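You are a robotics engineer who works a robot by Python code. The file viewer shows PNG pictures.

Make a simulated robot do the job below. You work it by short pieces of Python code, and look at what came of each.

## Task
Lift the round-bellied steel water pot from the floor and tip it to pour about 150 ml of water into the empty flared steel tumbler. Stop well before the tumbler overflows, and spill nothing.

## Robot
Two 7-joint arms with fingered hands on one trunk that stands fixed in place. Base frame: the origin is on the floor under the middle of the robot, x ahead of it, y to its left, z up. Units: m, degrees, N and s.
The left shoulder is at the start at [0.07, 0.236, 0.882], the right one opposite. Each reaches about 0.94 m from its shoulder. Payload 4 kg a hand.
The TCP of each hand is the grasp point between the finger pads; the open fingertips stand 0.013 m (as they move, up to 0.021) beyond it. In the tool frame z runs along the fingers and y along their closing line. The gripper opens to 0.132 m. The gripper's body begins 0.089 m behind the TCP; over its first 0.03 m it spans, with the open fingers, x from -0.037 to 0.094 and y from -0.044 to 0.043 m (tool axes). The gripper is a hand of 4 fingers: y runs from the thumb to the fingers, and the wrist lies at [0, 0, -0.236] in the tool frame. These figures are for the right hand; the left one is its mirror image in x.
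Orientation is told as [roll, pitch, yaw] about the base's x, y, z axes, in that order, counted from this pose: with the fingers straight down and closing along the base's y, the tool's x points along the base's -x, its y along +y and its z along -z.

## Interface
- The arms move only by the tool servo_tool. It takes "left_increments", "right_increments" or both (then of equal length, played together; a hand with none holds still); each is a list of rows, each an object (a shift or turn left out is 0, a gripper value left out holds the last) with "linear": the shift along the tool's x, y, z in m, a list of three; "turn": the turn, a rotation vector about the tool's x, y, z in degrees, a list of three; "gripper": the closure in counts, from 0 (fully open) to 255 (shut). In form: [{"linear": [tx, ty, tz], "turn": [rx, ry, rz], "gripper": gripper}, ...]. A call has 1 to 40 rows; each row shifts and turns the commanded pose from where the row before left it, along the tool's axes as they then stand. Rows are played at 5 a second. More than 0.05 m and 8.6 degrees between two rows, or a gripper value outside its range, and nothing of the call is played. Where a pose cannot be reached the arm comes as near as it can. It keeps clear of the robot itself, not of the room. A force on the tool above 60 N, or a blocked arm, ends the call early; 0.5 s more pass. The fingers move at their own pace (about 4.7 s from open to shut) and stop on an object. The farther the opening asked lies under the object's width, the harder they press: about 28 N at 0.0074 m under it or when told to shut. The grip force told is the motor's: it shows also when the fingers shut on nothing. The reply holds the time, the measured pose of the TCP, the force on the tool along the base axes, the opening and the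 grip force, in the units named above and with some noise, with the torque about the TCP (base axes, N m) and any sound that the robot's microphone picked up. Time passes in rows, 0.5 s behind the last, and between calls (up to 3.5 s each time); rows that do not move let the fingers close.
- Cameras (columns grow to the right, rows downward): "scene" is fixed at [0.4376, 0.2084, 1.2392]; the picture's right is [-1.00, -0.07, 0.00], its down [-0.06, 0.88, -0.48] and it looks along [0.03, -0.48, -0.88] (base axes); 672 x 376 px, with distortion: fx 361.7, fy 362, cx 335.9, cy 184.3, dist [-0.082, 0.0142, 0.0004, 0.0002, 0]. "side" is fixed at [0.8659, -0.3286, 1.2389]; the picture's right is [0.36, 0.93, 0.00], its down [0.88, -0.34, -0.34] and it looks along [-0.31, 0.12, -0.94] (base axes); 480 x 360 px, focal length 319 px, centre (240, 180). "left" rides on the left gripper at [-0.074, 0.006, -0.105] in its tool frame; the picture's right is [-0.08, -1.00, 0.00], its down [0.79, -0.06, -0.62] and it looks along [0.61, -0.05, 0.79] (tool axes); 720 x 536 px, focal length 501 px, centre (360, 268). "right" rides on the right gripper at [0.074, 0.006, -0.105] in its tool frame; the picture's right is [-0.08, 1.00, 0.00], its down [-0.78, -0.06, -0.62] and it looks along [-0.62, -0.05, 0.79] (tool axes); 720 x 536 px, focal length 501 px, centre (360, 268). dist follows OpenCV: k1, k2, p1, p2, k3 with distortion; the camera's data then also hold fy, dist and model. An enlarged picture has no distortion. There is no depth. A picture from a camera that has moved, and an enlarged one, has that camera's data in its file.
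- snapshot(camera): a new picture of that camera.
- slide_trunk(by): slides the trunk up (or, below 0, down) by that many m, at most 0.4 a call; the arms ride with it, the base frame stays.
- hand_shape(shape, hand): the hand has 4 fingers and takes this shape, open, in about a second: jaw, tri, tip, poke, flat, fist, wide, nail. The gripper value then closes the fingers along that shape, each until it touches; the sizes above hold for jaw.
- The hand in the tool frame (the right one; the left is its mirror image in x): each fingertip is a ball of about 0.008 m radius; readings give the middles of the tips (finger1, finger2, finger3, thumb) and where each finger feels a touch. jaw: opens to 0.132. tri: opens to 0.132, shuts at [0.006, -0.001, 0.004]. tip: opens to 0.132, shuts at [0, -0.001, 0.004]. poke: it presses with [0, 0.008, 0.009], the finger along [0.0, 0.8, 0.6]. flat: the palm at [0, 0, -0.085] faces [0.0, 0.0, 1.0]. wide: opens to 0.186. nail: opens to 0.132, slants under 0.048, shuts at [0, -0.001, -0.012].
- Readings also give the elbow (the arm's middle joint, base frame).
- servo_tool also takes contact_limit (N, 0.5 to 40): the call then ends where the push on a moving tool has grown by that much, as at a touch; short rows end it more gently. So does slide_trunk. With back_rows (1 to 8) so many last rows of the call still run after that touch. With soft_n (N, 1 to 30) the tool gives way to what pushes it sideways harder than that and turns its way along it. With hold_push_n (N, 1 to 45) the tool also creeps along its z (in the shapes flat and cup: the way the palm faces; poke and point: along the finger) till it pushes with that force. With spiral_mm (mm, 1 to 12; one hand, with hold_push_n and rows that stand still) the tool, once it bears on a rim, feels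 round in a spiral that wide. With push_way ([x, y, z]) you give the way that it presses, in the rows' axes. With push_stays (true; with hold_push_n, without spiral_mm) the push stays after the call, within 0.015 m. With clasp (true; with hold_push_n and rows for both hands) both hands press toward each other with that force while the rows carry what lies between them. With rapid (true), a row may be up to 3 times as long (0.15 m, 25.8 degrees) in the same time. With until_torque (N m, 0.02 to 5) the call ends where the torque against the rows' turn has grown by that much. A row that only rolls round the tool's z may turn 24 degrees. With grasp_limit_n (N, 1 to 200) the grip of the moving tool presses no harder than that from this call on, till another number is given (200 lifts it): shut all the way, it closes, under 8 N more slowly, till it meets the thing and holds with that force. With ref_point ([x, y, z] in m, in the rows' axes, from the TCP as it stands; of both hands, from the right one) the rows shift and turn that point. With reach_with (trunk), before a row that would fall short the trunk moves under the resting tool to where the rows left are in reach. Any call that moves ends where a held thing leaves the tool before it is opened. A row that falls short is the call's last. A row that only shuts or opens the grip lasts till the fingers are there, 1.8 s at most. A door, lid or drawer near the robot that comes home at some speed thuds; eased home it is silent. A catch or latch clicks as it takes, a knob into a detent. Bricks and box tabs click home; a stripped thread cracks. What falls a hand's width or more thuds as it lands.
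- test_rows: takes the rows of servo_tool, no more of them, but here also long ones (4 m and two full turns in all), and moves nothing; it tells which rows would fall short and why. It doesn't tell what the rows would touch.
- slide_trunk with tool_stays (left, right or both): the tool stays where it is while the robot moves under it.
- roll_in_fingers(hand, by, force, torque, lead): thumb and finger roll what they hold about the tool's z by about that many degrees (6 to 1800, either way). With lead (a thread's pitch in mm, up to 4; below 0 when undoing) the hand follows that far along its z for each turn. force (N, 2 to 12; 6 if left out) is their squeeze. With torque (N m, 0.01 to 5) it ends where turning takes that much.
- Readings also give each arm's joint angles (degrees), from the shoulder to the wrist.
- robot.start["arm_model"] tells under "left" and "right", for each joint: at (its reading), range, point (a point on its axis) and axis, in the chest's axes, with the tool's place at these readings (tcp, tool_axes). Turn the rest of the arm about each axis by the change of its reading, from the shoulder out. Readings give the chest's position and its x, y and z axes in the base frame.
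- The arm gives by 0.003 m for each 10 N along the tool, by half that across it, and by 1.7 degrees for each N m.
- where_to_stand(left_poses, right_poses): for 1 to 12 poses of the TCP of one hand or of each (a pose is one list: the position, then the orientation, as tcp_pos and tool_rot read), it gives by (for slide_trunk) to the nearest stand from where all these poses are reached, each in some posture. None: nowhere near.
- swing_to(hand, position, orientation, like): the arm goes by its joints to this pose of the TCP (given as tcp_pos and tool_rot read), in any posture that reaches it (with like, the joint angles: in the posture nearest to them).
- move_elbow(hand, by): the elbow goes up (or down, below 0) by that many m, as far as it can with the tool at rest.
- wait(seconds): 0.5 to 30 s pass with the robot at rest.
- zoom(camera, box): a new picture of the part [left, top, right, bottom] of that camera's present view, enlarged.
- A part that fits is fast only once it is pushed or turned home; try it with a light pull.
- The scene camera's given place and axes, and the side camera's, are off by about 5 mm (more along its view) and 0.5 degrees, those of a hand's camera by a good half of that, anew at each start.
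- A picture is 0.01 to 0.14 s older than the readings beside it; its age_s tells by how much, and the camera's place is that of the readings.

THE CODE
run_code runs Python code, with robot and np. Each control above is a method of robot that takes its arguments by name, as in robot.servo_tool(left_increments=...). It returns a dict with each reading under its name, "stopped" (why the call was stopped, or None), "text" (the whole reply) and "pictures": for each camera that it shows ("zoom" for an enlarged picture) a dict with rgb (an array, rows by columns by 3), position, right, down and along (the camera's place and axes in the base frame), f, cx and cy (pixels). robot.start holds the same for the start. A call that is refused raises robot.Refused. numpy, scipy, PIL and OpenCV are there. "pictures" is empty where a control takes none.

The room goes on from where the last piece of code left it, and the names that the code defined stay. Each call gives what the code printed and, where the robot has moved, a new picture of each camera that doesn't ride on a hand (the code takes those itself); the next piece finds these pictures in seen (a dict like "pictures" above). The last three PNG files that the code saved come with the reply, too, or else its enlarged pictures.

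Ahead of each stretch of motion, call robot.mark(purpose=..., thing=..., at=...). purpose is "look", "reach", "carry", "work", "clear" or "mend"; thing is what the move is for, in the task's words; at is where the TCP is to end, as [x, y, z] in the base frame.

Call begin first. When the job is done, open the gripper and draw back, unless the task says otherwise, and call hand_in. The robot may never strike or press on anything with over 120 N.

Request:
begin()

```text
The code runs in /workdir/runs/start0.
clock: 0.0
left_tcp_pos: [0.594, 0.3685, 0.4282]
left_tool_rot: [0.1, 0.1, 0.0]
left_wrist_force: [0.0, 0.1, -0.1]
left_wrist_torque: [0.01, -0.03, 0.01]
left_grip_width: 0.1319
left_gripper_force: 0.0
left_shape: jaw
left_fingertips: [[-0.0233, 0.0741, 0.005], [0.0001, 0.0748, 0.0053], [0.0231, 0.0736, 0.0049], [0.0003, -0.0763, 0.0042]]
left_joint angles: [26.6, 6.8, 12.1, 80.2, 1.9, -107.5, 74.3]
left_elbow: [0.2497, 0.2839, 0.5888]
right_tcp_pos: [0.2644, -0.4065, 0.4026]
right_tool_rot: [0.0, 0.0, 0.0]
right_wrist_force: [-0.2, -0.7, -0.3]
right_wrist_torque: [0.01, 0.0, 0.0]
right_grip_width: 0.1318
right_gripper_force: 0.1
right_shape: jaw
right_fingertips: [[0.0231, 0.0743, 0.0051], [-0.0002, 0.0739, 0.0046], [-0.0238, 0.0748, 0.0051], [0.0004, -0.0751, 0.0045]]
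right_joint angles: [-35.7, 80.8, 3.3, 128.1, -67.6, -25.8, 29.7]
right_elbow: [0.0627, -0.5775, 0.8194]
trunk travel left (down, up): [-0.361, 0.579]
chest position: [0.0016, -0.001, 0.8825]
chest axes: [[1.0, -0.0004, -0.0025], [0.0004, 1.0, 0.0009], [0.0025, -0.0009, 1.0]]
at 0 s; pictures: scene, side
```

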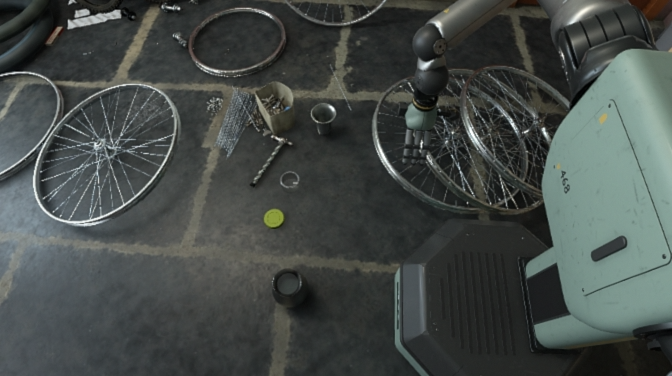

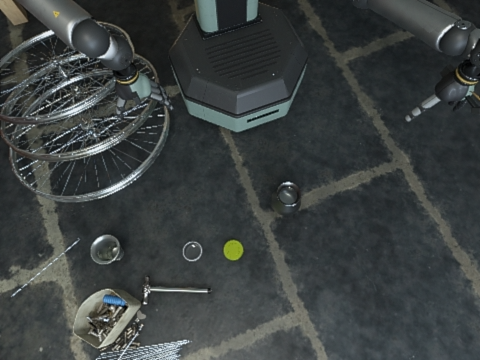

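```python
from PIL import Image
import cv2, json
print(robot.start.keys())
print(robot.start['arm_model'])
for k,p in robot.start['pictures'].items():
    print(k,{a:b for a,b in p.items() if a!='rgb'})
Z={}
def zz(name,cam,box):
    r=robot.zoom(camera=cam,box=box); p=r['pictures']['zoom']; Z[name]=p
    Image.fromarray(p['rgb']).save(name+'.png'); print(name,p['rgb'].shape,{a:b for a,b in p.items() if a!='rgb'})
zz('pot_scene','scene',[254,253,324,323])
zz('pot_side','side',[256,167,316,227])
zz('tum_scene','scene',[293,89,353,149])
```

```text
dict_keys(['stopped', 'text', 'clock', 'left_tcp_pos', 'left_tool_rot', 'left_wrist_force', 'left_wrist_torque', 'left_grip_width', 'left_gripper_force', 'left_shape', 'left_fingertips', 'left_joint angles', 'left_elbow', 'right_tcp_pos', 'right_tool_rot', 'right_wrist_force', 'right_wrist_torque', 'right_grip_width', 'right_gripper_force', 'right_shape', 'right_fingertips', 'right_joint angles', 'right_elbow', 'trunk travel left (down, up)', 'chest position', 'chest axes', 'pictures', 'arm_model'])
{'left': {'at': [26.6, 6.81, 12.09, 80.17, 1.93, -107.49, 74.32], 'range': [[-66.0, 170.0], [-23.0, 147.0], [-147.0, 147.0], [2.0, 144.0], [-84.0, 84.0], [-115.0, 115.0], [-172.0, 172.0]], 'point': [[0.0678, 0.163, 0.0003], [0.0678, 0.2363, 0.0002], [0.1144, 0.2486, -0.0922], [0.2501, 0.2837, -0.2933], [0.5186, 0.3494, -0.2381], [0.5906, 0.3697, -0.2142], [0.5908, 0.3696, -0.2692]], 'axis': [[0.0, -1.0, 0.0009], [0.893, 0.0004, 0.45], [-0.4468, -0.1177, 0.8868], [0.2392, -0.9709, -0.0084], [-0.2932, -0.0804, 0.9527], [0.2703, -0.9628, 0.0019], [-0.0039, 0.0008, 1.0]], 'slides': [False, False, False, False, False, False, False], 'tcp': [0.5915, 0.3695, -0.4506], 'tool_axes': [[-1.0, 0.0, -0.0039], [0.0, 1.0, -0.0008], [0.0039, -0.0008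, -1.0]]}, 'right': {'at': [-35.7, 80.81, 3.29, 128.08, -67.63, -25.75, 29.69], 'range': [[-66.0, 170.0], [-23.0, 147.0], [-147.0, 147.0], [2.0, 144.0], [-84.0, 84.0], [-115.0, 115.0], [-172.0, 172.0]], 'point': [[0.0678, -0.1615, 0.0006], [0.0678, -0.2347, 0.0006], [0.0581, -0.3376, -0.0128], [0.0621, -0.578, -0.061], [0.2786, -0.4341, -0.1701], [0.2619, -0.4046, -0.2409], [0.2621, -0.4047, -0.2959]], 'axis': [[0.0, -1.0, 0.0009], [-0.8135, 0.0005, 0.5816], [-0.0929, -0.9873, -0.1291], [0.5266, -0.1587, 0.8352], [0.4481, -0.7831, -0.4313], [0.8685, 0.4957, 0.0023], [0.0037, -0.0019, -1.0]], 'slides': [False, False, False, False, False, False, False], 'tcp': [0.2628, -0.405, -0.4772], 'tool_axes': [[-1.0, -0.0005, -0.0037], [-0.0005, 1.0, -0.0019], [0.0037, -0.0019, -1.0]]}}
scene {'position': array([0.4376, 0.2084, 1.2392]), 'right': array([-0.9974, -0.072 ,  0.    ]), 'down': array([-0.0632,  0.8764, -0.4774]), 'along': array([ 0.0344, -0.4762, -0.8787]), 'f': 361.7, 'cx': 335.9, 'cy': 184.3, 'fy': 362.0, 'dist': array([-0.082 ,  0.0142,  0.0004,  0.0002,  0.    ]), 'model': 'radial', 'age_s': 0.104}
right {'position': array([ 0.1898, -0.4018,  0.5068]), 'right': array([ 7.76e-02,  9.97e-01, -2.00e-04]), 'down': array([ 0.7855, -0.061 ,  0.6159]), 'along': array([ 0.614 , -0.048 , -0.7879]), 'f': 501.3, 'cx': 360.0, 'cy': 268.0, 'age_s': 0.093}
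left {'position': array([0.6683, 0.3737, 0.532 ]), 'right': array([ 0.0774, -0.997 , -0.0035]), 'down': array([-0.7835, -0.063 ,  0.6183]), 'along': array([-0.6166, -0.0451, -0.786 ]), 'f': 501.3, 'cx': 360.0, 'cy': 268.0, 'age_s': 0.092}
side {'position': array([ 0.8659, -0.3286,  1.2389]), 'right': array([0.3618, 0.9323, 0.    ]), 'down': array([ 0.8778, -0.3406, -0.3368]), 'along': array([-0.314 ,  0.1218, -0.9416]), 'f': 318.9, 'cx': 240.0, 'cy': 180.0, 'age_s': 0.105}
pot_scene (378, 672, 3) {'position': array([0.4376, 0.2084, 1.2392]), 'right': array([-0.9974, -0.072 ,  0.    ]), 'down': array([-0.0632,  0.8764, -0.4774]), 'along': array([ 0.0344, -0.4762, -0.8787]), 'f': 1897.8, 'cx': 585.7, 'cy': -361.3, 'age_s': 0.104}
pot_side (360, 480, 3) {'position': array([ 0.8659, -0.3286,  1.2389]), 'right': array([0.3618, 0.9323, 0.    ]), 'down': array([ 0.8778, -0.3406, -0.3368]), 'along': array([-0.314 ,  0.1218, -0.9416]), 'f': 1913.5, 'cx': -36.0, 'cy': 78.0, 'age_s': 0.105}
tum_scene (378, 672, 3) {'position': array([0.4376, 0.2084, 1.2392]), 'right': array([-0.9974, -0.072 ,  0.    ]), 'down': array([-0.0632,  0.8764, -0.4774]), 'along': array([ 0.0344, -0.4762, -0.8787]), 'f': 2253.4, 'cx': 416.9, 'cy': 597.5, 'age_s': 0.104}
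at 0 s; pictures: pot_scene.png, pot_side.png, tum_scene.png
```

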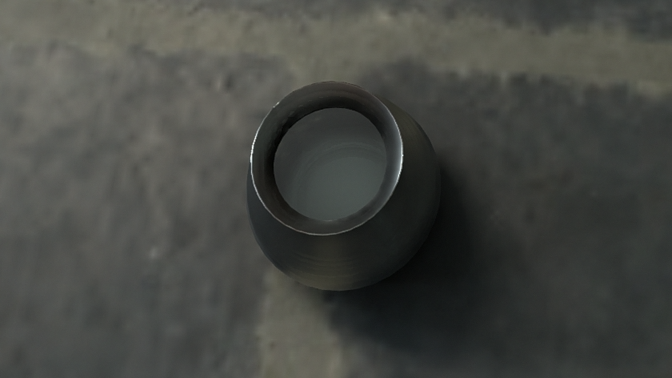

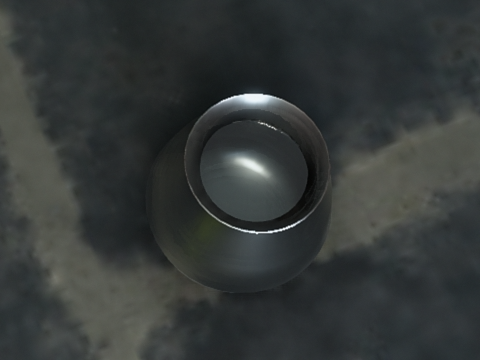

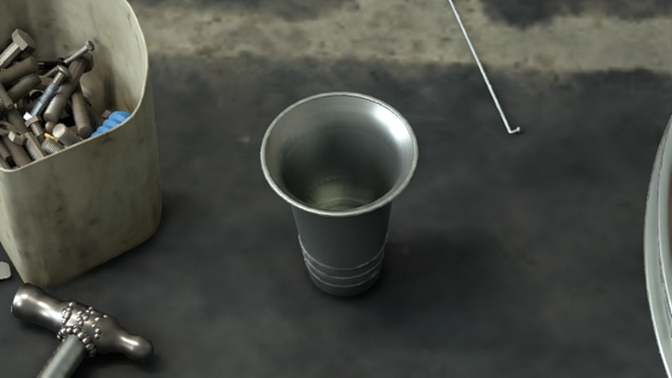

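```python
zz('tum_side','side',[76,220,136,280])
for k in ['left','right']:
    p=robot.snapshot(camera=k)['pictures'][k]; Z[k+'0']=p
    Image.fromarray(p['rgb']).save(k+'0.png')
```

```text
tum_side (360, 480, 3) {'position': array([ 0.8659, -0.3286,  1.2389]), 'right': array([0.3618, 0.9323, 0.    ]), 'down': array([ 0.8778, -0.3406, -0.3368]), 'along': array([-0.314 ,  0.1218, -0.9416]), 'f': 1913.5, 'cx': 1044.0, 'cy': -240.0, 'age_s': 0.105}
at 0 s; pictures: tum_side.png, left0.png, right0.png
```

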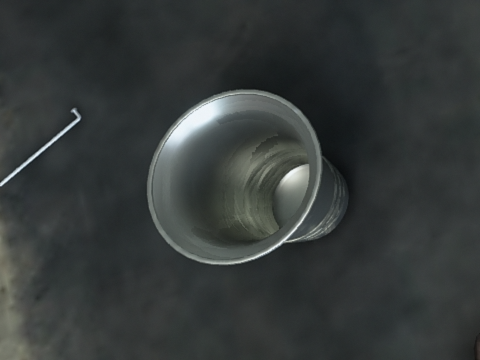

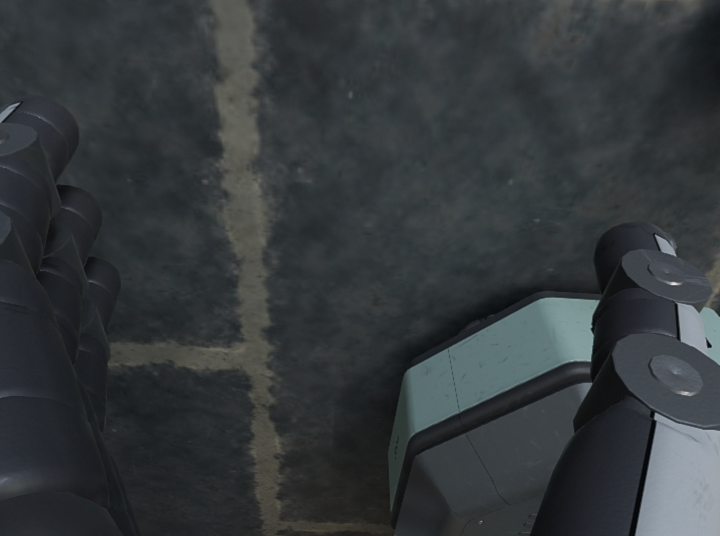

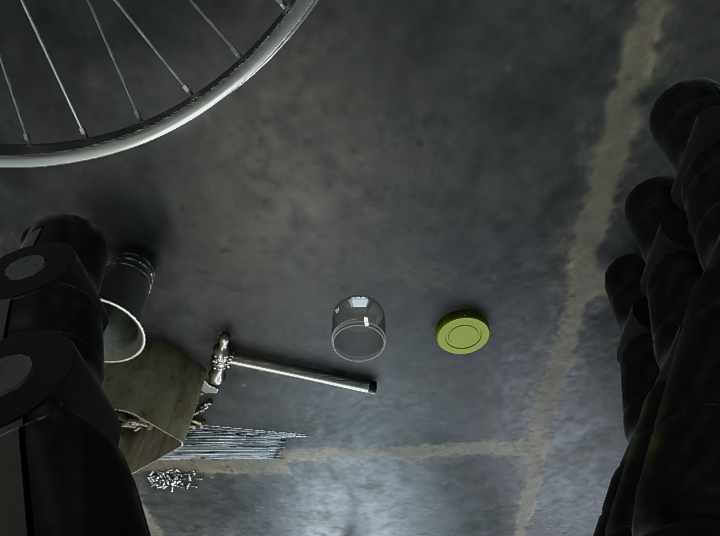

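```python
from scipy.optimize import least_squares
from scipy.spatial.transform import Rotation as Rot
def ray(p,u,v):
    d=np.array(p['along'])+np.array(p['right'])*(u-p['cx'])/p['f']+np.array(p['down'])*(v-p['cy'])/p['f']
    return np.array(p['position']),d/np.linalg.norm(d)
def proj(p,X):
    X=np.atleast_2d(X)-np.array(p['position'])
    z=X@np.array(p['along'])
    return np.stack([p['cx']+p['f']*(X@np.array(p['right']))/z,p['cy']+p['f']*(X@np.array(p['down']))/z],1)
def tri(*obs):
    A=np.zeros((3,3));b=np.zeros(3);R=[]
    for p,u,v in obs:
        o,d=ray(p,u,v);M=np.eye(3)-np.outer(d,d);A+=M;b+=M@o;R.append((o,M))
    X=np.linalg.solve(A,b)
    return X,[np.linalg.norm(M@(X-o)) for o,M in R]
def onz(p,u,v,z):
    o,d=ray(p,u,v);return o+d*(z-o[2])/d[2]
print(tri((Z['pot_scene'],327,158),(Z['pot_side'],257.5,163)))
print(tri((Z['tum_scene'],339.5,154),(Z['tum_side'],235,177.5)))
def big(name,box,s=3,gamma=0.6,out=None):
    im=Z[name]['rgb'][box[1]:box[3],box[0]:box[2]].astype(float)/255
    im=(im**gamma*255).astype(np.uint8)
    im=cv2.resize(im,None,fx=s,fy=s,interpolation=cv2.INTER_CUBIC)
    Image.fromarray(im).save(out or name+'_b.png')
big('pot_scene',[220,60,470,310],4)
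big('pot_side',[120,70,370,320],4)
big('tum_scene',[220,70,470,320],4)
```

```text
(array([ 0.60846308, -0.03979836,  0.12620235]), [np.float64(0.0026474160196001515), np.float64(0.0026474160196000014)])
(array([ 0.55681858, -0.71622501,  0.11207331]), [np.float64(0.003988089191485243), np.float64(0.003988089191485224)])
at 0 s; pictures: pot_scene_b.png, pot_side_b.png, tum_scene_b.png
```

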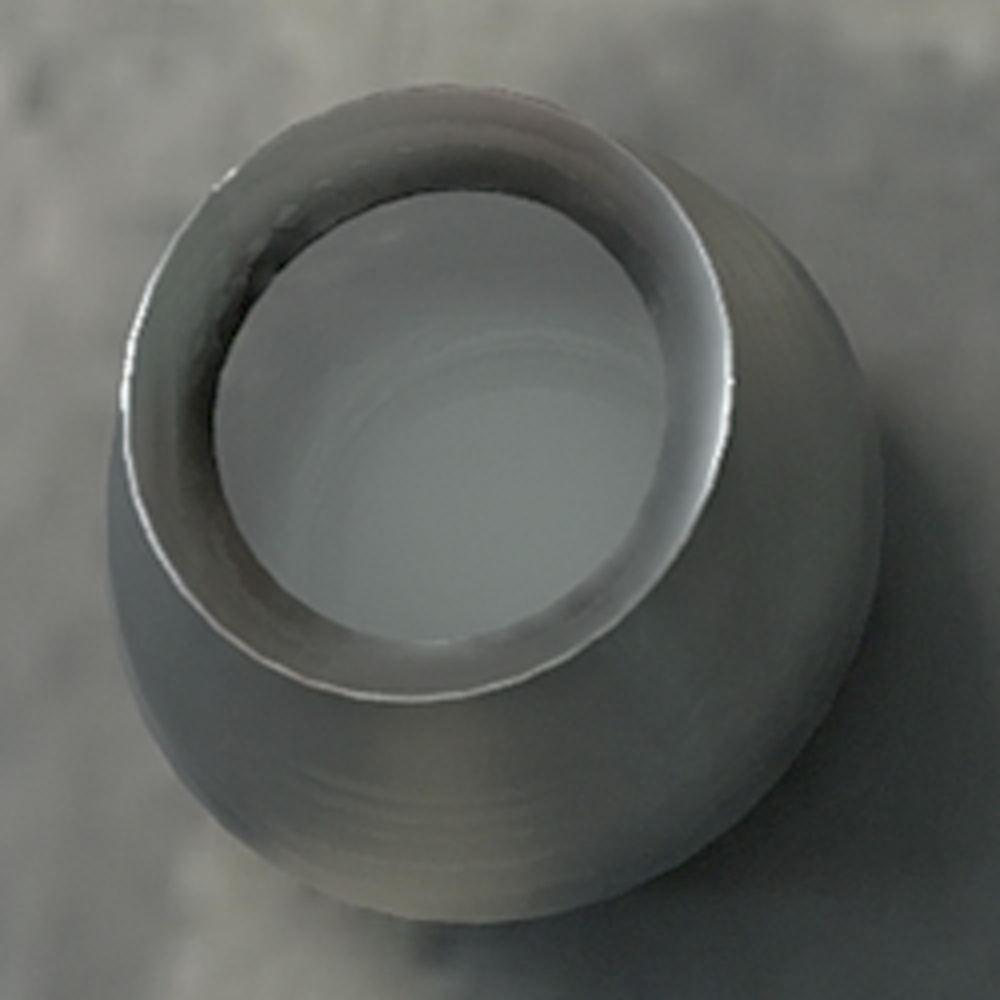

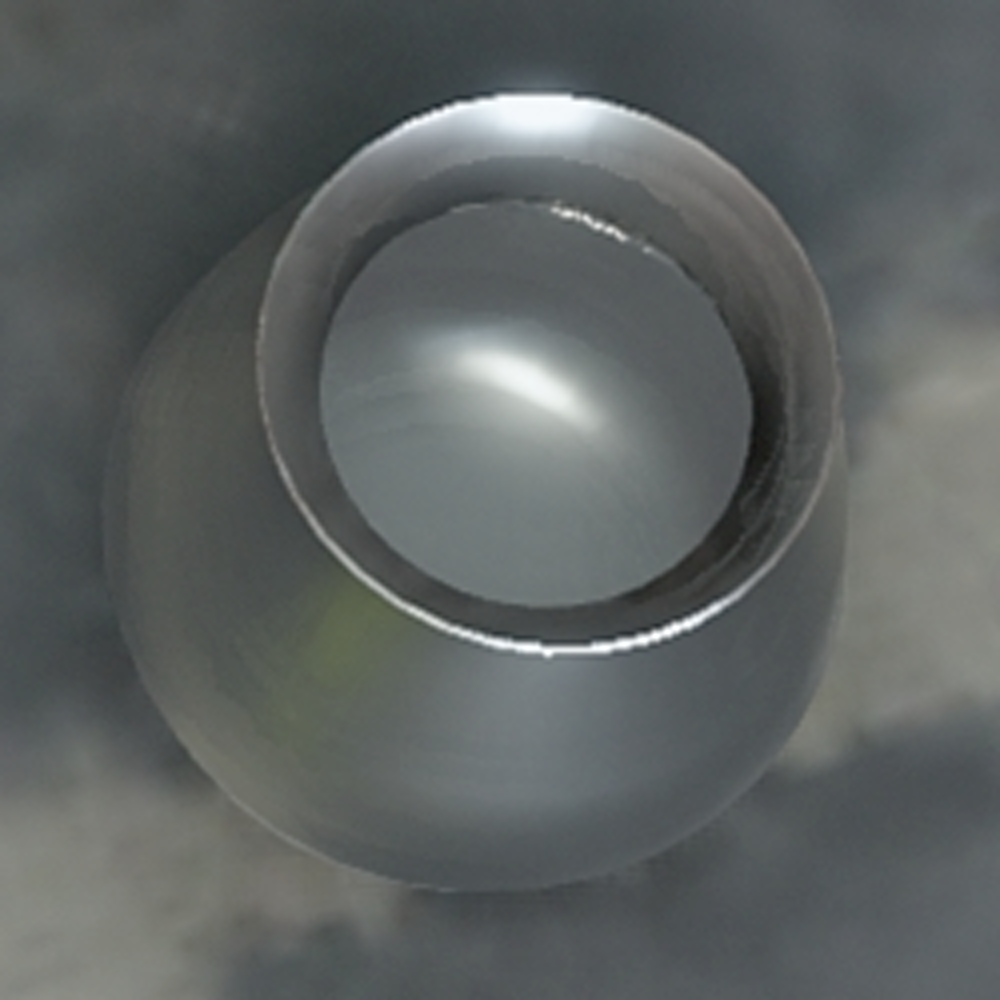

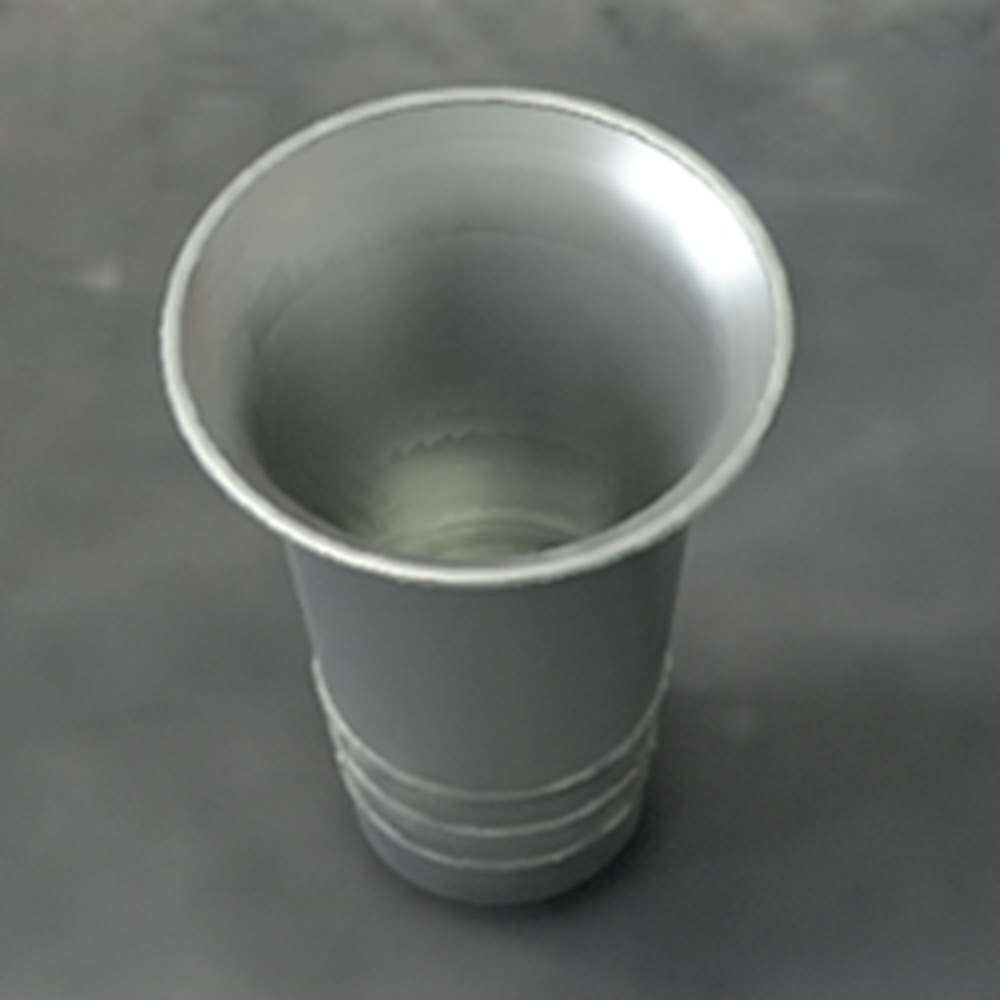

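```python
def B(pts,off,s=4): return (np.array(pts,float)+0.5)/s-0.5+np.array(off)
rim_sc=B([(440,84),(330,107),(225,180),(150,290),(122,400),(142,520),(220,635),(320,688),(410,702),(520,683),(620,622),(700,510),(733,385),(715,260),(640,160),(540,102)],(220,60))
neck_sc=B([(460,190),(350,217),(260,295),(214,420),(240,530),(320,612),(430,642),(540,612),(630,525),(667,410),(645,300),(570,218)],(220,60))
bel_sc=B([(108,520),(130,670),(200,795),(310,885),(470,922),(620,890),(760,795),(850,660),(884,500),(860,360),(800,255),(720,190)],(220,60))
rim_si=B([(540,92),(430,113),(330,180),(275,265),(257,360),(285,480),(370,585),(460,637),(550,656),(660,640),(760,580),(820,490),(840,390),(820,280),(750,180),(650,113)],(120,70))
neck_si=B([(520,201),(420,222),(350,285),(320,385),(350,500),(430,578),(540,607),(650,585),(725,510),(752,420),(720,310),(640,240)],(120,70))
bel_si=B([(103,520),(130,380),(200,272),(135,650),(220,785),(340,865),(470,890),(600,873),(740,790),(815,670),(848,520)],(120,70))
trim_sc=B([(490,87),(350,112),(240,182),(175,280),(161,345),(190,445),(290,540),(400,580),(480,586),(600,565),(710,500),(775,410),(796,320),(765,220),(680,140),(590,100)],(220,70))
def circ(p,pts,z):
    P=np.array([onz(p,u,v,z) for u,v in pts])[:,:2]
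    r=least_squares(lambda q:np.linalg.norm(P-q[:2],axis=1)-q[2],[*P.mean(0),0.04])
    return np.round(r.x,4),round(np.std(r.fun),4)
for z in (0.11,0.12,0.126,0.135):
    print('rim',z,circ(Z['pot_scene'],rim_sc,z),circ(Z['pot_side'],rim_si,z))
for z in (0.1,0.105,0.11,0.115):
    print('neck',z,circ(Z['pot_scene'],neck_sc,z),circ(Z['pot_side'],neck_si,z))
for z in (0.04,0.05,0.06):
    print('belly',z,circ(Z['pot_scene'],bel_sc,z),circ(Z['pot_side'],bel_si,z))
for z in (0.105,0.112,0.12):
    print('trim',z,circ(Z['tum_scene'],trim_sc,z))
big('tum_side',[120,60,370,310],4)
zz('tum_right','right',[70,230,210,370])
big('tum_right',[0,0,720,536],1.5,0.5)
```

```text
rim 0.11 (array([ 0.6091, -0.0459,  0.045 ]), np.float64(0.0003)) (array([ 0.6063, -0.034 ,  0.0452]), np.float64(0.0002))
rim 0.12 (array([ 0.6076, -0.0436,  0.0446]), np.float64(0.0003)) (array([ 0.6086, -0.0366,  0.0448]), np.float64(0.0002))
rim 0.126 (array([ 0.6067, -0.0423,  0.0444]), np.float64(0.0003)) (array([ 0.6099, -0.0382,  0.0445]), np.float64(0.0002))
rim 0.135 (array([ 0.6053, -0.0402,  0.044 ]), np.float64(0.0003)) (array([ 0.612 , -0.0406,  0.0442]), np.float64(0.0002))
neck 0.1 (array([ 0.6081, -0.0448,  0.0334]), np.float64(0.0002)) (array([ 0.6079, -0.0359,  0.0333]), np.float64(0.0005))
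neck 0.105 (array([ 0.6074, -0.0437,  0.0332]), np.float64(0.0002)) (array([ 0.6091, -0.0372,  0.0331]), np.float64(0.0005))
neck 0.11 (array([ 0.6066, -0.0425,  0.0331]), np.float64(0.0002)) (array([ 0.6102, -0.0384,  0.033 ]), np.float64(0.0005))
neck 0.115 (array([ 0.6059, -0.0414,  0.0329]), np.float64(0.0002)) (array([ 0.6113, -0.0397,  0.0328]), np.float64(0.0005))
belly 0.04 (array([ 0.6065, -0.043 ,  0.0602]), np.float64(0.0003)) (array([ 0.6098, -0.0383,  0.0604]), np.float64(0.0006))
belly 0.05 (array([ 0.6051, -0.0409,  0.0597]), np.float64(0.0003)) (array([ 0.6119, -0.0407,  0.0599]), np.float64(0.0006))
belly 0.06 (array([ 0.6037, -0.0388,  0.0592]), np.float64(0.0003)) (array([ 0.6141, -0.0431,  0.0594]), np.float64(0.0006))
trim 0.105 (array([ 0.5549, -0.7266,  0.0508]), np.float64(0.0004))
trim 0.112 (array([ 0.5542, -0.7209,  0.0505]), np.float64(0.0004))
trim 0.12 (array([ 0.5534, -0.7143,  0.0501]), np.float64(0.0004))
tum_right (536, 720, 3) {'position': array([ 0.1898, -0.4018,  0.5068]), 'right': array([ 7.76e-02,  9.97e-01, -2.00e-04]), 'down': array([ 0.7855, -0.061 ,  0.6159]), 'along': array([ 0.614 , -0.048 , -0.7879]), 'f': 1919.3, 'cx': 1202.3, 'cy': 145.5, 'age_s': 0.093}
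at 0 s; pictures: tum_side_b.png, tum_right.png, tum_right_b.png
```

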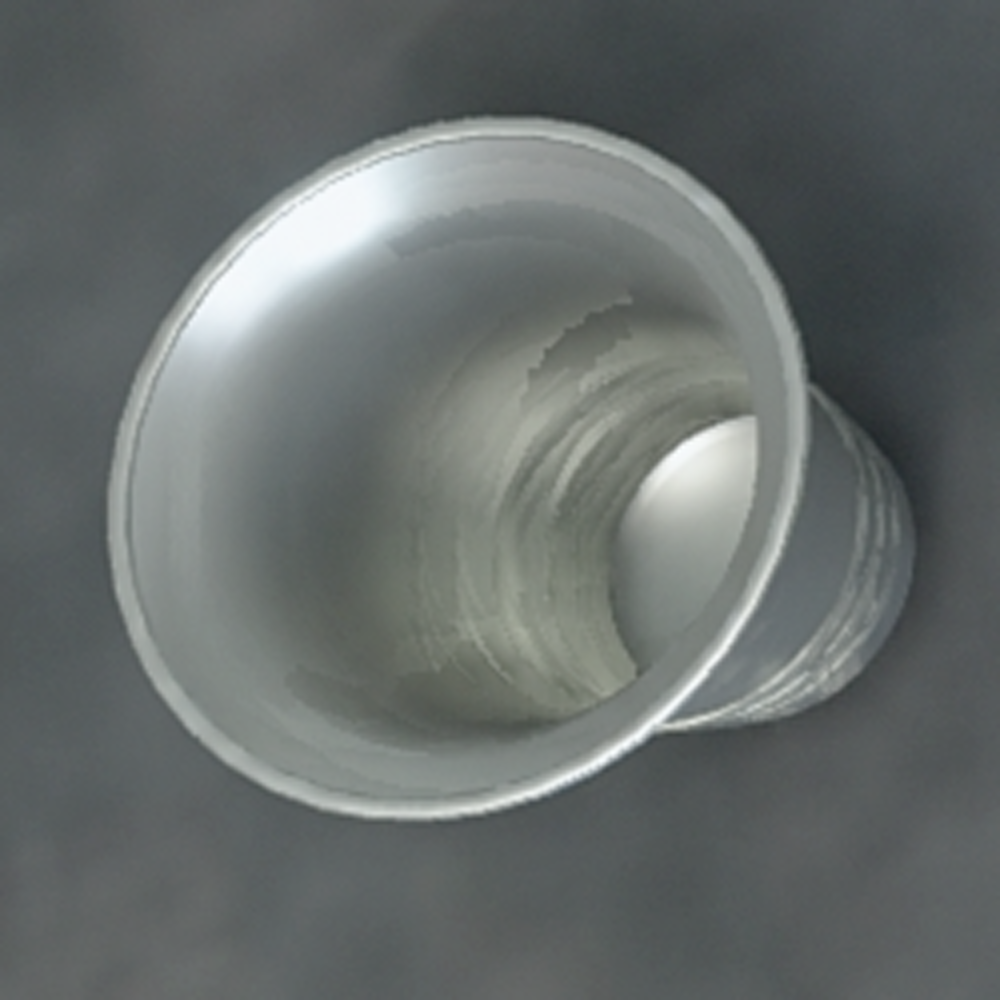

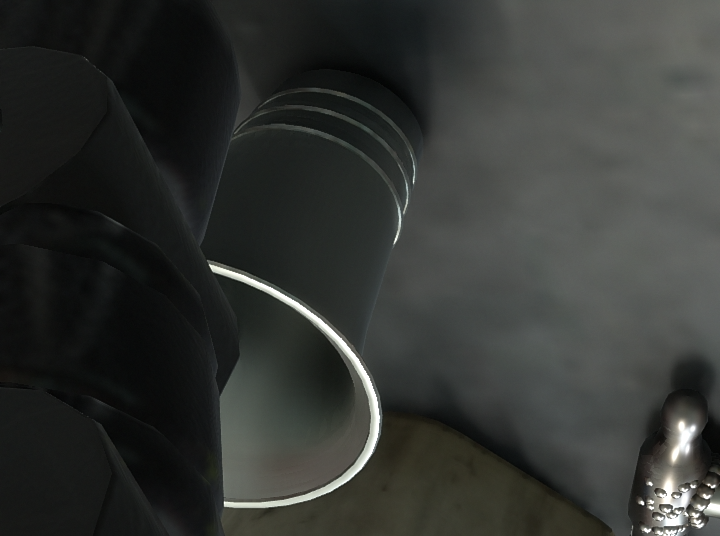

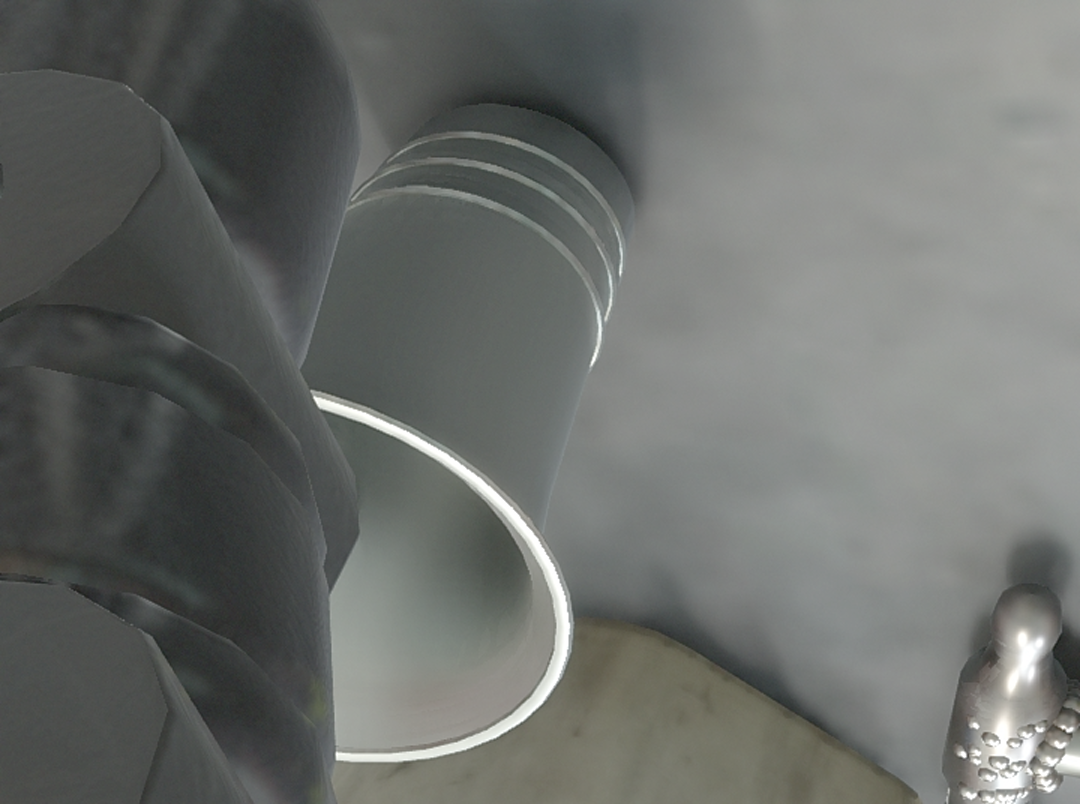

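```python
trim_si=B([(500,115),(380,135),(260,205),(170,320),(118,440),(108,530),(140,660),(220,757),(320,808),(420,820),(550,793),(670,720),(760,600),(803,480),(808,400),(775,260),(700,175),(600,125)],(120,60))
trim_r=B([(320,392),(400,421),(480,471),(540,535),(570,595),(573,640),(555,690),(500,735),(440,757),(380,763),(340,761)],(0,0),1.5)
tb_r=B([(430,122),(460,107),(490,103),(540,110),(590,139),(620,170),(633,200)],(0,0),1.5)
tb_sc=B([(368,840),(400,877),(450,900),(500,905),(560,896),(610,865),(640,820)],(220,70))
tb_si=B([(900,480),(915,540),(905,600),(880,650),(850,680)],(120,60))
tbi_si=B([(750,415),(700,430),(650,475),(618,530),(610,580),(620,640),(635,672)],(120,60))
for z in (0.105,0.112,0.12,0.13):
    print('trim',z,circ(Z['tum_scene'],trim_sc,z),circ(Z['tum_side'],trim_si,z),circ(Z['tum_right'],trim_r,z))
print(circ(Z['tum_scene'],tb_sc,0.001),circ(Z['tum_side'],tb_si,0.001),circ(Z['tum_side'],tbi_si,0.003),circ(Z['tum_right'],tb_r,0.001))
zz('area_scene','scene',[190,60,450,250])
zz('area_side','side',[0,170,260,360])
zz('rh_side','side',[70,20,200,130])
```

```text
trim 0.105 (array([ 0.5549, -0.7266,  0.0508]), np.float64(0.0004)) (array([ 0.5567, -0.7156,  0.0508]), np.float64(0.0003)) (array([ 0.5696, -0.7294,  0.0536]), np.float64(0.0002))
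trim 0.112 (array([ 0.5542, -0.7209,  0.0505]), np.float64(0.0004)) (array([ 0.5586, -0.7133,  0.0505]), np.float64(0.0003)) (array([ 0.563 , -0.7237,  0.0527]), np.float64(0.0001))
trim 0.12 (array([ 0.5534, -0.7143,  0.0501]), np.float64(0.0004)) (array([ 0.5608, -0.7105,  0.0501]), np.float64(0.0003)) (array([ 0.5554, -0.7171,  0.0516]), np.float64(0.0001))
trim 0.13 (array([ 0.5523, -0.706 ,  0.0497]), np.float64(0.0004)) (array([ 0.5635, -0.7071,  0.0497]), np.float64(0.0003)) (array([ 0.546 , -0.709 ,  0.0503]), np.float64(0.0001))
(array([ 0.5535, -0.7145,  0.0249]), np.float64(0.0001)) (array([ 0.5614, -0.7106,  0.0245]), np.float64(0.0001)) (array([ 0.5622, -0.7095,  0.0243]), np.float64(0.0002)) (array([ 0.5544, -0.715 ,  0.024 ]), np.float64(0.0002))
area_scene (378, 672, 3) {'position': array([0.4376, 0.2084, 1.2392]), 'right': array([-0.9974, -0.072 ,  0.    ]), 'down': array([-0.0632,  0.8764, -0.4774]), 'along': array([ 0.0344, -0.4762, -0.8787]), 'f': 704.4, 'cx': 368.3, 'cy': 247.7, 'age_s': 0.104}
area_side (360, 480, 3) {'position': array([ 0.8659, -0.3286,  1.2389]), 'right': array([0.3618, 0.9323, 0.    ]), 'down': array([ 0.8778, -0.3406, -0.3368]), 'along': array([-0.314 ,  0.1218, -0.9416]), 'f': 588.8, 'cx': 443.1, 'cy': 27.7, 'age_s': 0.105}
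rh_side (360, 480, 3) {'position': array([ 0.8659, -0.3286,  1.2389]), 'right': array([0.3618, 0.9323, 0.    ]), 'down': array([ 0.8778, -0.3406, -0.3368]), 'along': array([-0.314 ,  0.1218, -0.9416]), 'f': 1043.7, 'cx': 583.6, 'cy': 523.6, 'age_s': 0.105}
at 0 s; pictures: area_scene.png, area_side.png, rh_side.png
```

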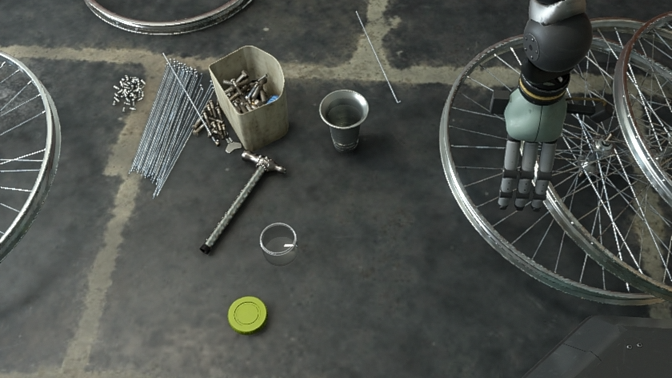

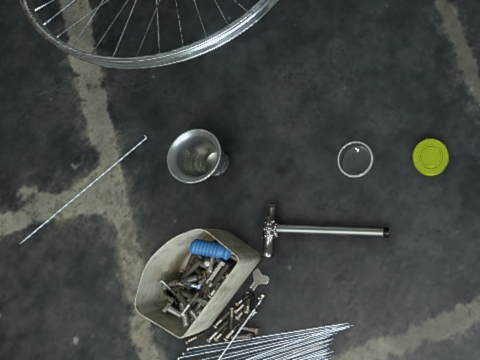

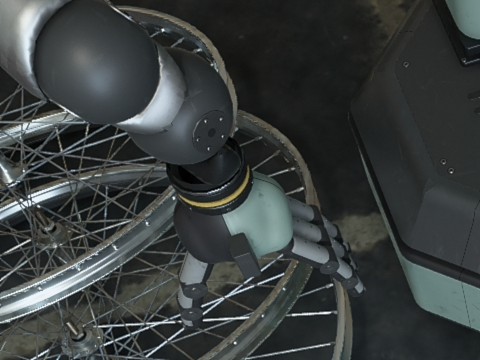

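```python
zz('lh_side','side',[390,50,480,130])
zz('base_side','side',[160,10,320,140])
zz('base_scene','scene',[370,200,580,376])
AM=robot.start['arm_model']['right']
def fk(q,chest,full=False):
    R=np.eye(3);t=np.zeros(3);pts=[]
    for i in range(7):
        a=np.array(AM['axis'][i]);a=a/np.linalg.norm(a);p=np.array(AM['point'][i])
        pts.append(R@p+t+chest)
        Ri=Rot.from_rotvec(a*np.radians(q[i]-AM['at'][i])).as_matrix()
        t=t+R@(p-Ri@p);R=R@Ri
    P=R@np.array(AM['tcp'])+t+chest;T=R@np.array(AM['tool_axes'])
    return (P,T,np.array(pts)) if full else (P,T)
R0=np.diag([-1.,1,-1])
def rpy2R(r): return Rot.from_euler('xyz',r,degrees=True).as_matrix()@R0
def R2rpy(R): return Rot.from_matrix(R@R0.T).as_euler('xyz',degrees=True)
print(fk(robot.start['right_joint angles'],np.array(robot.start['chest position']),True))
print('tub corners',tri((Z['area_scene'],283,88),(Z['area_side'],226,231)),tri((Z['area_scene'],238,113),(Z['area_side'],260,255)),tri((Z['area_scene'],210,66),(Z['area_side'],182,338)))
print('jar',tri((Z['area_scene'],278.5,238),(Z['area_side'],355,159.5)))
print('lid',tri((Z['area_scene'],247,313.5),(Z['area_side'],431,157.5)))
print('spoke',tri((Z['area_scene'],398,102),(Z['area_side'],146,138)))
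```

```text
lh_side (360, 480, 3) {'position': array([ 0.8659, -0.3286,  1.2389]), 'right': array([0.3618, 0.9323, 0.    ]), 'down': array([ 0.8778, -0.3406, -0.3368]), 'along': array([-0.314 ,  0.1218, -0.9416]), 'f': 1435.1, 'cx': -600.0, 'cy': 585.0, 'age_s': 0.105}
base_side (360, 480, 3) {'position': array([ 0.8659, -0.3286,  1.2389]), 'right': array([0.3618, 0.9323, 0.    ]), 'down': array([ 0.8778, -0.3406, -0.3368]), 'along': array([-0.314 ,  0.1218, -0.9416]), 'f': 883.1, 'cx': 240.0, 'cy': 470.8, 'age_s': 0.105}
base_scene (378, 672, 3) {'position': array([0.4376, 0.2084, 1.2392]), 'right': array([-0.9974, -0.072 ,  0.    ]), 'down': array([-0.0632,  0.8764, -0.4774]), 'along': array([ 0.0344, -0.4762, -0.8787]), 'f': 728.9, 'cx': 40.6, 'cy': -31.8, 'age_s': 0.104}
(array([ 0.26466856, -0.40593258,  0.40535634]), array([[-1.00000348e+00, -2.62590223e-04, -2.62978163e-03],
       [-2.64064364e-04,  9.99999662e-01, -2.11221202e-03],
       [ 2.62939075e-03, -2.11336450e-03, -1.00000296e+00]]), array([[ 0.0694    , -0.1625    ,  0.8831    ],
       [ 0.0694    , -0.2357    ,  0.8831    ],
       [ 0.05968956, -0.33859711,  0.86968539],
       [ 0.06366805, -0.57899154,  0.82145585],
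       [ 0.28016878, -0.43502152,  0.71244972],
       [ 0.26351566, -0.40548202,  0.64165515],
       [ 0.26377452, -0.40559379,  0.58665542]]))
tub corners (array([ 0.69478457, -0.6894141 ,  0.17362119]), [np.float64(0.03066055869710314), np.float64(0.030660558697103272)]) (array([ 0.76469113, -0.63927628,  0.16505943]), [np.float64(0.016536683741264095), np.float64(0.016536683741263918)]) (array([ 0.8494264 , -0.80457684,  0.1182189 ]), [np.float64(0.006010350243650686), np.float64(0.0060103502436506424)])
jar (array([ 0.66200131, -0.44096367,  0.05154251]), [np.float64(0.004337045083862062), np.float64(0.004337045083862196)])
lid (array([ 0.70766058, -0.29779842,  0.00894174]), [np.float64(0.004204054584593001), np.float64(0.004204054584592946)])
spoke (array([ 0.44950883, -0.84415384, -0.00876743]), [np.float64(0.004622172777152869), np.float64(0.004622172777152745)])
at 0 s; pictures: lh_side.png, base_side.png, base_scene.png
```

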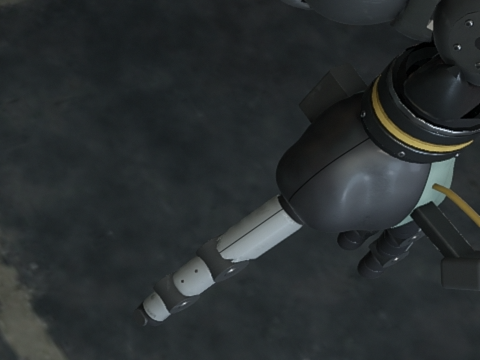

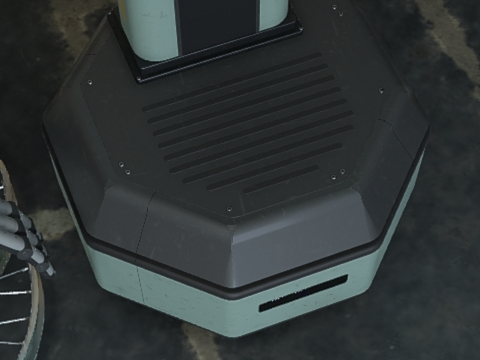

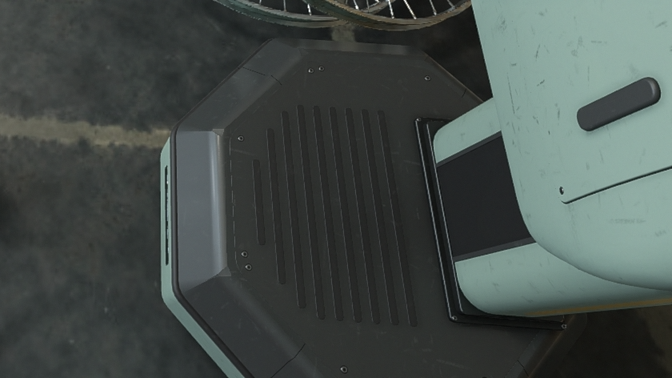

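```python
print('base top corner',tri((Z['base_scene'],222,131),(Z['base_side'],233,224)))
print('base bumper corner',tri((Z['base_scene'],174,130),(Z['base_side'],232,294)))
print('base low corner',tri((Z['base_scene'],161,152),(Z['base_side'],232,337)))
print('wheel edge',onz(Z['area_scene'],441,130,0.03),onz(Z['area_side'],130,68,0.03),onz(Z['area_side'],60,55,0.03))
def grip_R(yaw,pitch):
    y=np.radians(yaw);p=np.radians(pitch)
    z=np.array([np.cos(y)*np.cos(p),np.sin(y)*np.cos(p),-np.sin(p)])
    x=np.array([np.cos(y)*np.sin(p),np.sin(y)*np.sin(p),np.cos(p)])
    return np.stack([x,np.cross(z,x),z],1)
LO=np.array(AM['range'])[:,0];HI=np.array(AM['range'])[:,1]
def ik(P,R,chest,q0,w=0.0003):
    mid=(LO+HI)/2;hr=(HI-LO)/2
    def f(q):
        p,T=fk(q,chest)
        return np.r_[(p-P)*10,Rot.from_matrix(T@R.T).as_rotvec()*3,w*(q-q0)*0.3,0.02*((q-mid)/hr)**3]
    r=least_squares(f,np.clip(q0,LO+.1,HI-.1),bounds=(LO,HI))
    return r.x,np.linalg.norm(r.fun[:6])
np.set_printoptions(precision=4,suppress=True,linewidth=160)
POT=np.array([0.608,-0.040]);TUM=np.array([0.556,-0.7135])
for cz in (0.72,0.66,0.6):
  ch=np.array([0.0016,-0.001,cz])
  print('chest',cz)
  for yaw in (20,35):
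    for q7 in (-100,100):
      q,e=ik(np.r_[POT,0.105],grip_R(yaw,15),ch,np.array([10,20,0,60,0,0,q7]))
      print(' grasp',yaw,q.round(0),round(e,3),fk(q,ch,True)[2][3:6].round(2).tolist())
  for yaw in (-35,-45):
    a=np.array([np.cos(np.radians(yaw)),np.sin(np.radians(yaw)),0]);L=np.array([-a[1],a[0],0])
    for th in (0,85):
      R=Rot.from_rotvec(-a*np.radians(th)).as_matrix()@grip_R(yaw,15)
      q,e=ik(np.r_[TUM,0.2]-L*0.05,R,ch,np.array([10,20,0,60,0,0,-100]))
      print(' pour',yaw,th,q.round(0),round(e,3),fk(q,ch,True)[2][3:6].round(2).tolist())
```

```text
base top corner (array([ 0.21256191, -0.08713808,  0.25763504]), [np.float64(0.0024799053642144023), np.float64(0.0024799053642144005)])
base bumper corner (array([ 0.26402753, -0.10878592,  0.17512661]), [np.float64(0.002094173636525318), np.float64(0.0020941736365253506)])
base low corner (array([ 0.26418001, -0.10889166,  0.05027124]), [np.float64(0.0008382427685393178), np.float64(0.0008382427685394144)])
wheel edge [ 0.34984614 -0.74522767  0.03      ] [ 0.30658496 -0.82645987  0.03      ] [ 0.22344085 -0.96081032  0.03      ]
chest 0.72
 grasp 20 [  44.    7. -143.   45.   53.  -39. -172.] 0.0 [[0.29, -0.26, 0.45], [0.36, -0.18, 0.19], [0.39, -0.12, 0.17]]
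 grasp 20 [  5.   4. -33.  56.  11.  14. 102.] 0.0 [[0.13, -0.24, 0.38], [0.33, -0.14, 0.21], [0.39, -0.12, 0.17]]
 grasp 35 [  44.   10. -143.   39.   54.  -18. -172.] 0.0 [[0.29, -0.28, 0.46], [0.38, -0.23, 0.19], [0.42, -0.17, 0.17]]
 grasp 35 [ 10.   9. -29.  53. -11.  18.  97.] 0.0 [[0.15, -0.27, 0.38], [0.37, -0.21, 0.21], [0.42, -0.17, 0.17]]
 pour -35 0 [  31.   59. -102.   46.   42.  -28. -153.] 0.0 [[0.17, -0.52, 0.54], [0.27, -0.62, 0.3], [0.34, -0.62, 0.26]]
 pour -35 85 [ 19.  14.  60.  37. -11.  28. -10.] 0.0 [[0.19, -0.35, 0.41], [0.33, -0.53, 0.24], [0.38, -0.57, 0.21]]
 pour -45 0 [  35.   60. -104.   54.   36.  -42. -152.] 0.0 [[0.18, -0.52, 0.55], [0.29, -0.59, 0.3], [0.36, -0.59, 0.26]]
 pour -45 85 [ 23.   9.  62.  39.  -1.  31. -12.] 0.0 [[0.21, -0.32, 0.41], [0.36, -0.49, 0.25], [0.4, -0.54, 0.21]]
chest 0.66
 grasp 20 [  56.   10. -147.   63.   52.  -46. -172.] 0.203 [[0.34, -0.28, 0.45], [0.38, -0.18, 0.19], [0.41, -0.11, 0.17]]
 grasp 20 [  1.   9. -34.  74.  12.   2. 102.] 0.0 [[0.1, -0.27, 0.32], [0.32, -0.14, 0.19], [0.39, -0.12, 0.17]]
 grasp 35 [  55.   14. -147.   55.   55.  -23. -172.] 0.234 [[0.33, -0.31, 0.44], [0.4, -0.24, 0.18], [0.44, -0.17, 0.16]]
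 grasp 35 [  4.  13. -27.  71. -11.   7. 100.] 0.0 [[0.12, -0.3, 0.32], [0.36, -0.21, 0.2], [0.42, -0.17, 0.17]]
 pour -35 0 [  32.   71.  -96.   64.   41.  -30. -162.] 0.0 [[0.14, -0.55, 0.54], [0.27, -0.62, 0.29], [0.34, -0.62, 0.26]]
 pour -35 85 [11. 10. 49. 59.  1. 14.  3.] 0.0 [[0.16, -0.32, 0.33], [0.33, -0.51, 0.23], [0.38, -0.57, 0.21]]
 pour -45 0 [  37.   70. -100.   69.   37.  -44. -161.] 0.0 [[0.15, -0.55, 0.54], [0.29, -0.59, 0.3], [0.36, -0.59, 0.26]]
 pour -45 85 [13.  8. 42. 59. 18. 15.  7.] 0.0 [[0.17, -0.3, 0.33], [0.37, -0.48, 0.23], [0.4, -0.54, 0.21]]
chest 0.6
 grasp 20 [  69.   14. -147.   81.   47.  -52. -172.] 0.352 [[0.38, -0.3, 0.45], [0.4, -0.18, 0.2], [0.42, -0.11, 0.18]]
 grasp 20 [ -1.  12. -34.  87.  12.  -8. 102.] 0.0 [[0.09, -0.29, 0.26], [0.32, -0.15, 0.18], [0.39, -0.12, 0.17]]
 grasp 35 [  67.   19. -147.   73.   50.  -26. -172.] 0.447 [[0.37, -0.33, 0.45], [0.42, -0.24, 0.19], [0.46, -0.17, 0.17]]
 grasp 35 [  1.  15. -25.  85. -13.  -3. 102.] 0.0 [[0.11, -0.31, 0.26], [0.36, -0.22, 0.19], [0.42, -0.17, 0.17]]
 pour -35 0 [  26.   80.  -82.   77.   37.  -30. -168.] 0.0 [[0.11, -0.57, 0.52], [0.27, -0.62, 0.29], [0.34, -0.62, 0.26]]
 pour -35 85 [ 6. 11. 42. 73.  8.  3. 10.] 0.0 [[0.13, -0.32, 0.27], [0.33, -0.51, 0.21], [0.38, -0.57, 0.21]]
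 pour -45 0 [  33.   79.  -88.   81.   35.  -45. -167.] 0.0 [[0.12, -0.57, 0.52], [0.29, -0.59, 0.29], [0.36, -0.59, 0.26]]
 pour -45 85 [ 8. 10. 35. 72. 25.  2. 10.] 0.0 [[0.14, -0.31, 0.27], [0.37, -0.48, 0.21], [0.4, -0.54, 0.21]]
at 0 s; pictures: none, as the robot has not moved
```

```python
YAW,PITCH=25,12
Rg=grip_R(YAW,PITCH)
pre=np.r_[POT,0.105]-Rg[:,2]*0.085
ch=np.array([0.0016,-0.001,0.8825-0.18])
qpre,e=ik(pre,Rg,ch,np.array([0,22,-45,65,5,5,110]),w=0.002)
print(pre,R2rpy(Rg),qpre.round(0),e,fk(qpre,ch,True)[2].round(3))
q0=np.array(robot.start['right_joint angles']);ch0=np.array(robot.start['chest position'])
for s in np.linspace(0,1,11):
    P,T,pts=fk(q0+(qpre-q0)*s,ch0,True);print(round(s,1),P.round(3),T[:,2].round(2),T[:,0].round(2),pts[3].round(2))
```

```text
[ 0.5326 -0.0751  0.1227] [   0.   78. -155.] [ -5.  19. -41.  77.  15.  13. 109.] 0.00014346999649475197 [[ 0.069 -0.162  0.703]
 [ 0.069 -0.236  0.703]
 [ 0.062 -0.27   0.605]
 [ 0.067 -0.331  0.367]
 [ 0.257 -0.198  0.206]
 [ 0.323 -0.173  0.174]
 [ 0.372 -0.15   0.162]]
0.0 [ 0.265 -0.406  0.405] [-0. -0. -1.] [-1. -0.  0.] [ 0.06 -0.58  0.82]
0.1 [ 0.285 -0.371  0.377] [ 0.06  0.16 -0.99] [-0.95  0.32 -0.01] [ 0.05 -0.57  0.79]
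0.2 [ 0.312 -0.337  0.353] [ 0.15  0.3  -0.94] [-0.81  0.58  0.05] [ 0.03 -0.56  0.75]
0.3 [ 0.343 -0.306  0.333] [ 0.26  0.41 -0.87] [-0.62  0.76  0.17] [ 0.02 -0.54  0.72]
0.4 [ 0.376 -0.276  0.317] [ 0.38  0.48 -0.79] [-0.41  0.85  0.32] [ 0.02 -0.52  0.69]
0.5 [ 0.408 -0.247  0.304] [ 0.5   0.52 -0.7 ] [-0.22  0.85  0.48] [ 0.02 -0.5   0.66]
0.6 [ 0.439 -0.217  0.294] [ 0.6   0.53 -0.6 ] [-0.05  0.77  0.64] [ 0.02 -0.47  0.63]
0.7 [ 0.467 -0.186  0.288] [ 0.7   0.52 -0.5 ] [0.08 0.63 0.77] [ 0.03 -0.44  0.6 ]
0.8 [ 0.492 -0.152  0.287] [ 0.77  0.49 -0.4 ] [0.16 0.46 0.87] [ 0.04 -0.4   0.58]
0.9 [ 0.514 -0.115  0.291] [ 0.84  0.45 -0.3 ] [0.19 0.28 0.94] [ 0.05 -0.37  0.56]
1.0 [ 0.533 -0.075  0.303] [ 0.89  0.41 -0.21] [0.19 0.09 0.98] [ 0.07 -0.33  0.55]
at 0 s; pictures: none, as the robot has not moved
```

```python
def show(r):
    for k in ['stopped','clock','right_tcp_pos','right_tool_rot','right_wrist_force','right_wrist_torque','right_grip_width','right_gripper_force','right_fingertips','right_joint angles','right_elbow','chest position']:
        print(k,r.get(k))
def snap(name,cam='right'):
    p=robot.snapshot(camera=cam)['pictures'][cam];Z[name]=p;Image.fromarray(p['rgb']).save(name+'.png');return p
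robot.mark(purpose='reach',thing='round-bellied steel water pot',at=[0.615,-0.037,0.105])
r=robot.swing_to(hand='right',position=(pre+[0,0,0.18]).tolist(),orientation=R2rpy(Rg).tolist(),like=qpre.tolist())
print(r['text'])
snap('h1')
```

```text
clock: 3.5
left_tcp_pos: [0.594, 0.369, 0.4278]
left_tool_rot: [0.0, 0.1, 0.0]
left_wrist_force: [0.2, -0.7, 0.0]
left_wrist_torque: [0.0, -0.02, 0.04]
left_grip_width: 0.1319
left_gripper_force: 0.0
left_shape: jaw
left_fingertips: [[-0.0233, 0.0741, 0.005], [0.0001, 0.0748, 0.0053], [0.0231, 0.0736, 0.0049], [0.0003, -0.0763, 0.0042]]
left_joint angles: [26.6, 6.8, 12.0, 80.2, 1.9, -107.6, 74.4]
left_elbow: [0.2497, 0.2839, 0.5888]
right_tcp_pos: [0.5333, -0.0745, 0.3025]
right_tool_rot: [1.0, 77.9, -153.9]
right_wrist_force: [0.6, 0.4, 0.0]
right_wrist_torque: [0.02, -0.02, 0.01]
right_grip_width: 0.1318
right_gripper_force: 0.1
right_shape: jaw
right_fingertips: [[0.0231, 0.0743, 0.0051], [-0.0002, 0.0739, 0.0046], [-0.0238, 0.0748, 0.0051], [0.0004, -0.0751, 0.0045]]
right_joint angles: [-4.4, 19.6, -41.4, 77.0, 15.9, 12.9, 109.1]
right_elbow: [0.0694, -0.3331, 0.5468]
trunk travel left (down, up): [-0.361, 0.579]
chest position: [0.0037, 0.0008, 0.8812]
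chest axes: [[1.0, 0.0, -0.0026], [0.0, 1.0, -0.0003], [0.0026, 0.0003, 1.0]]
at 4 s; pictures: scene, side, h1.png
```

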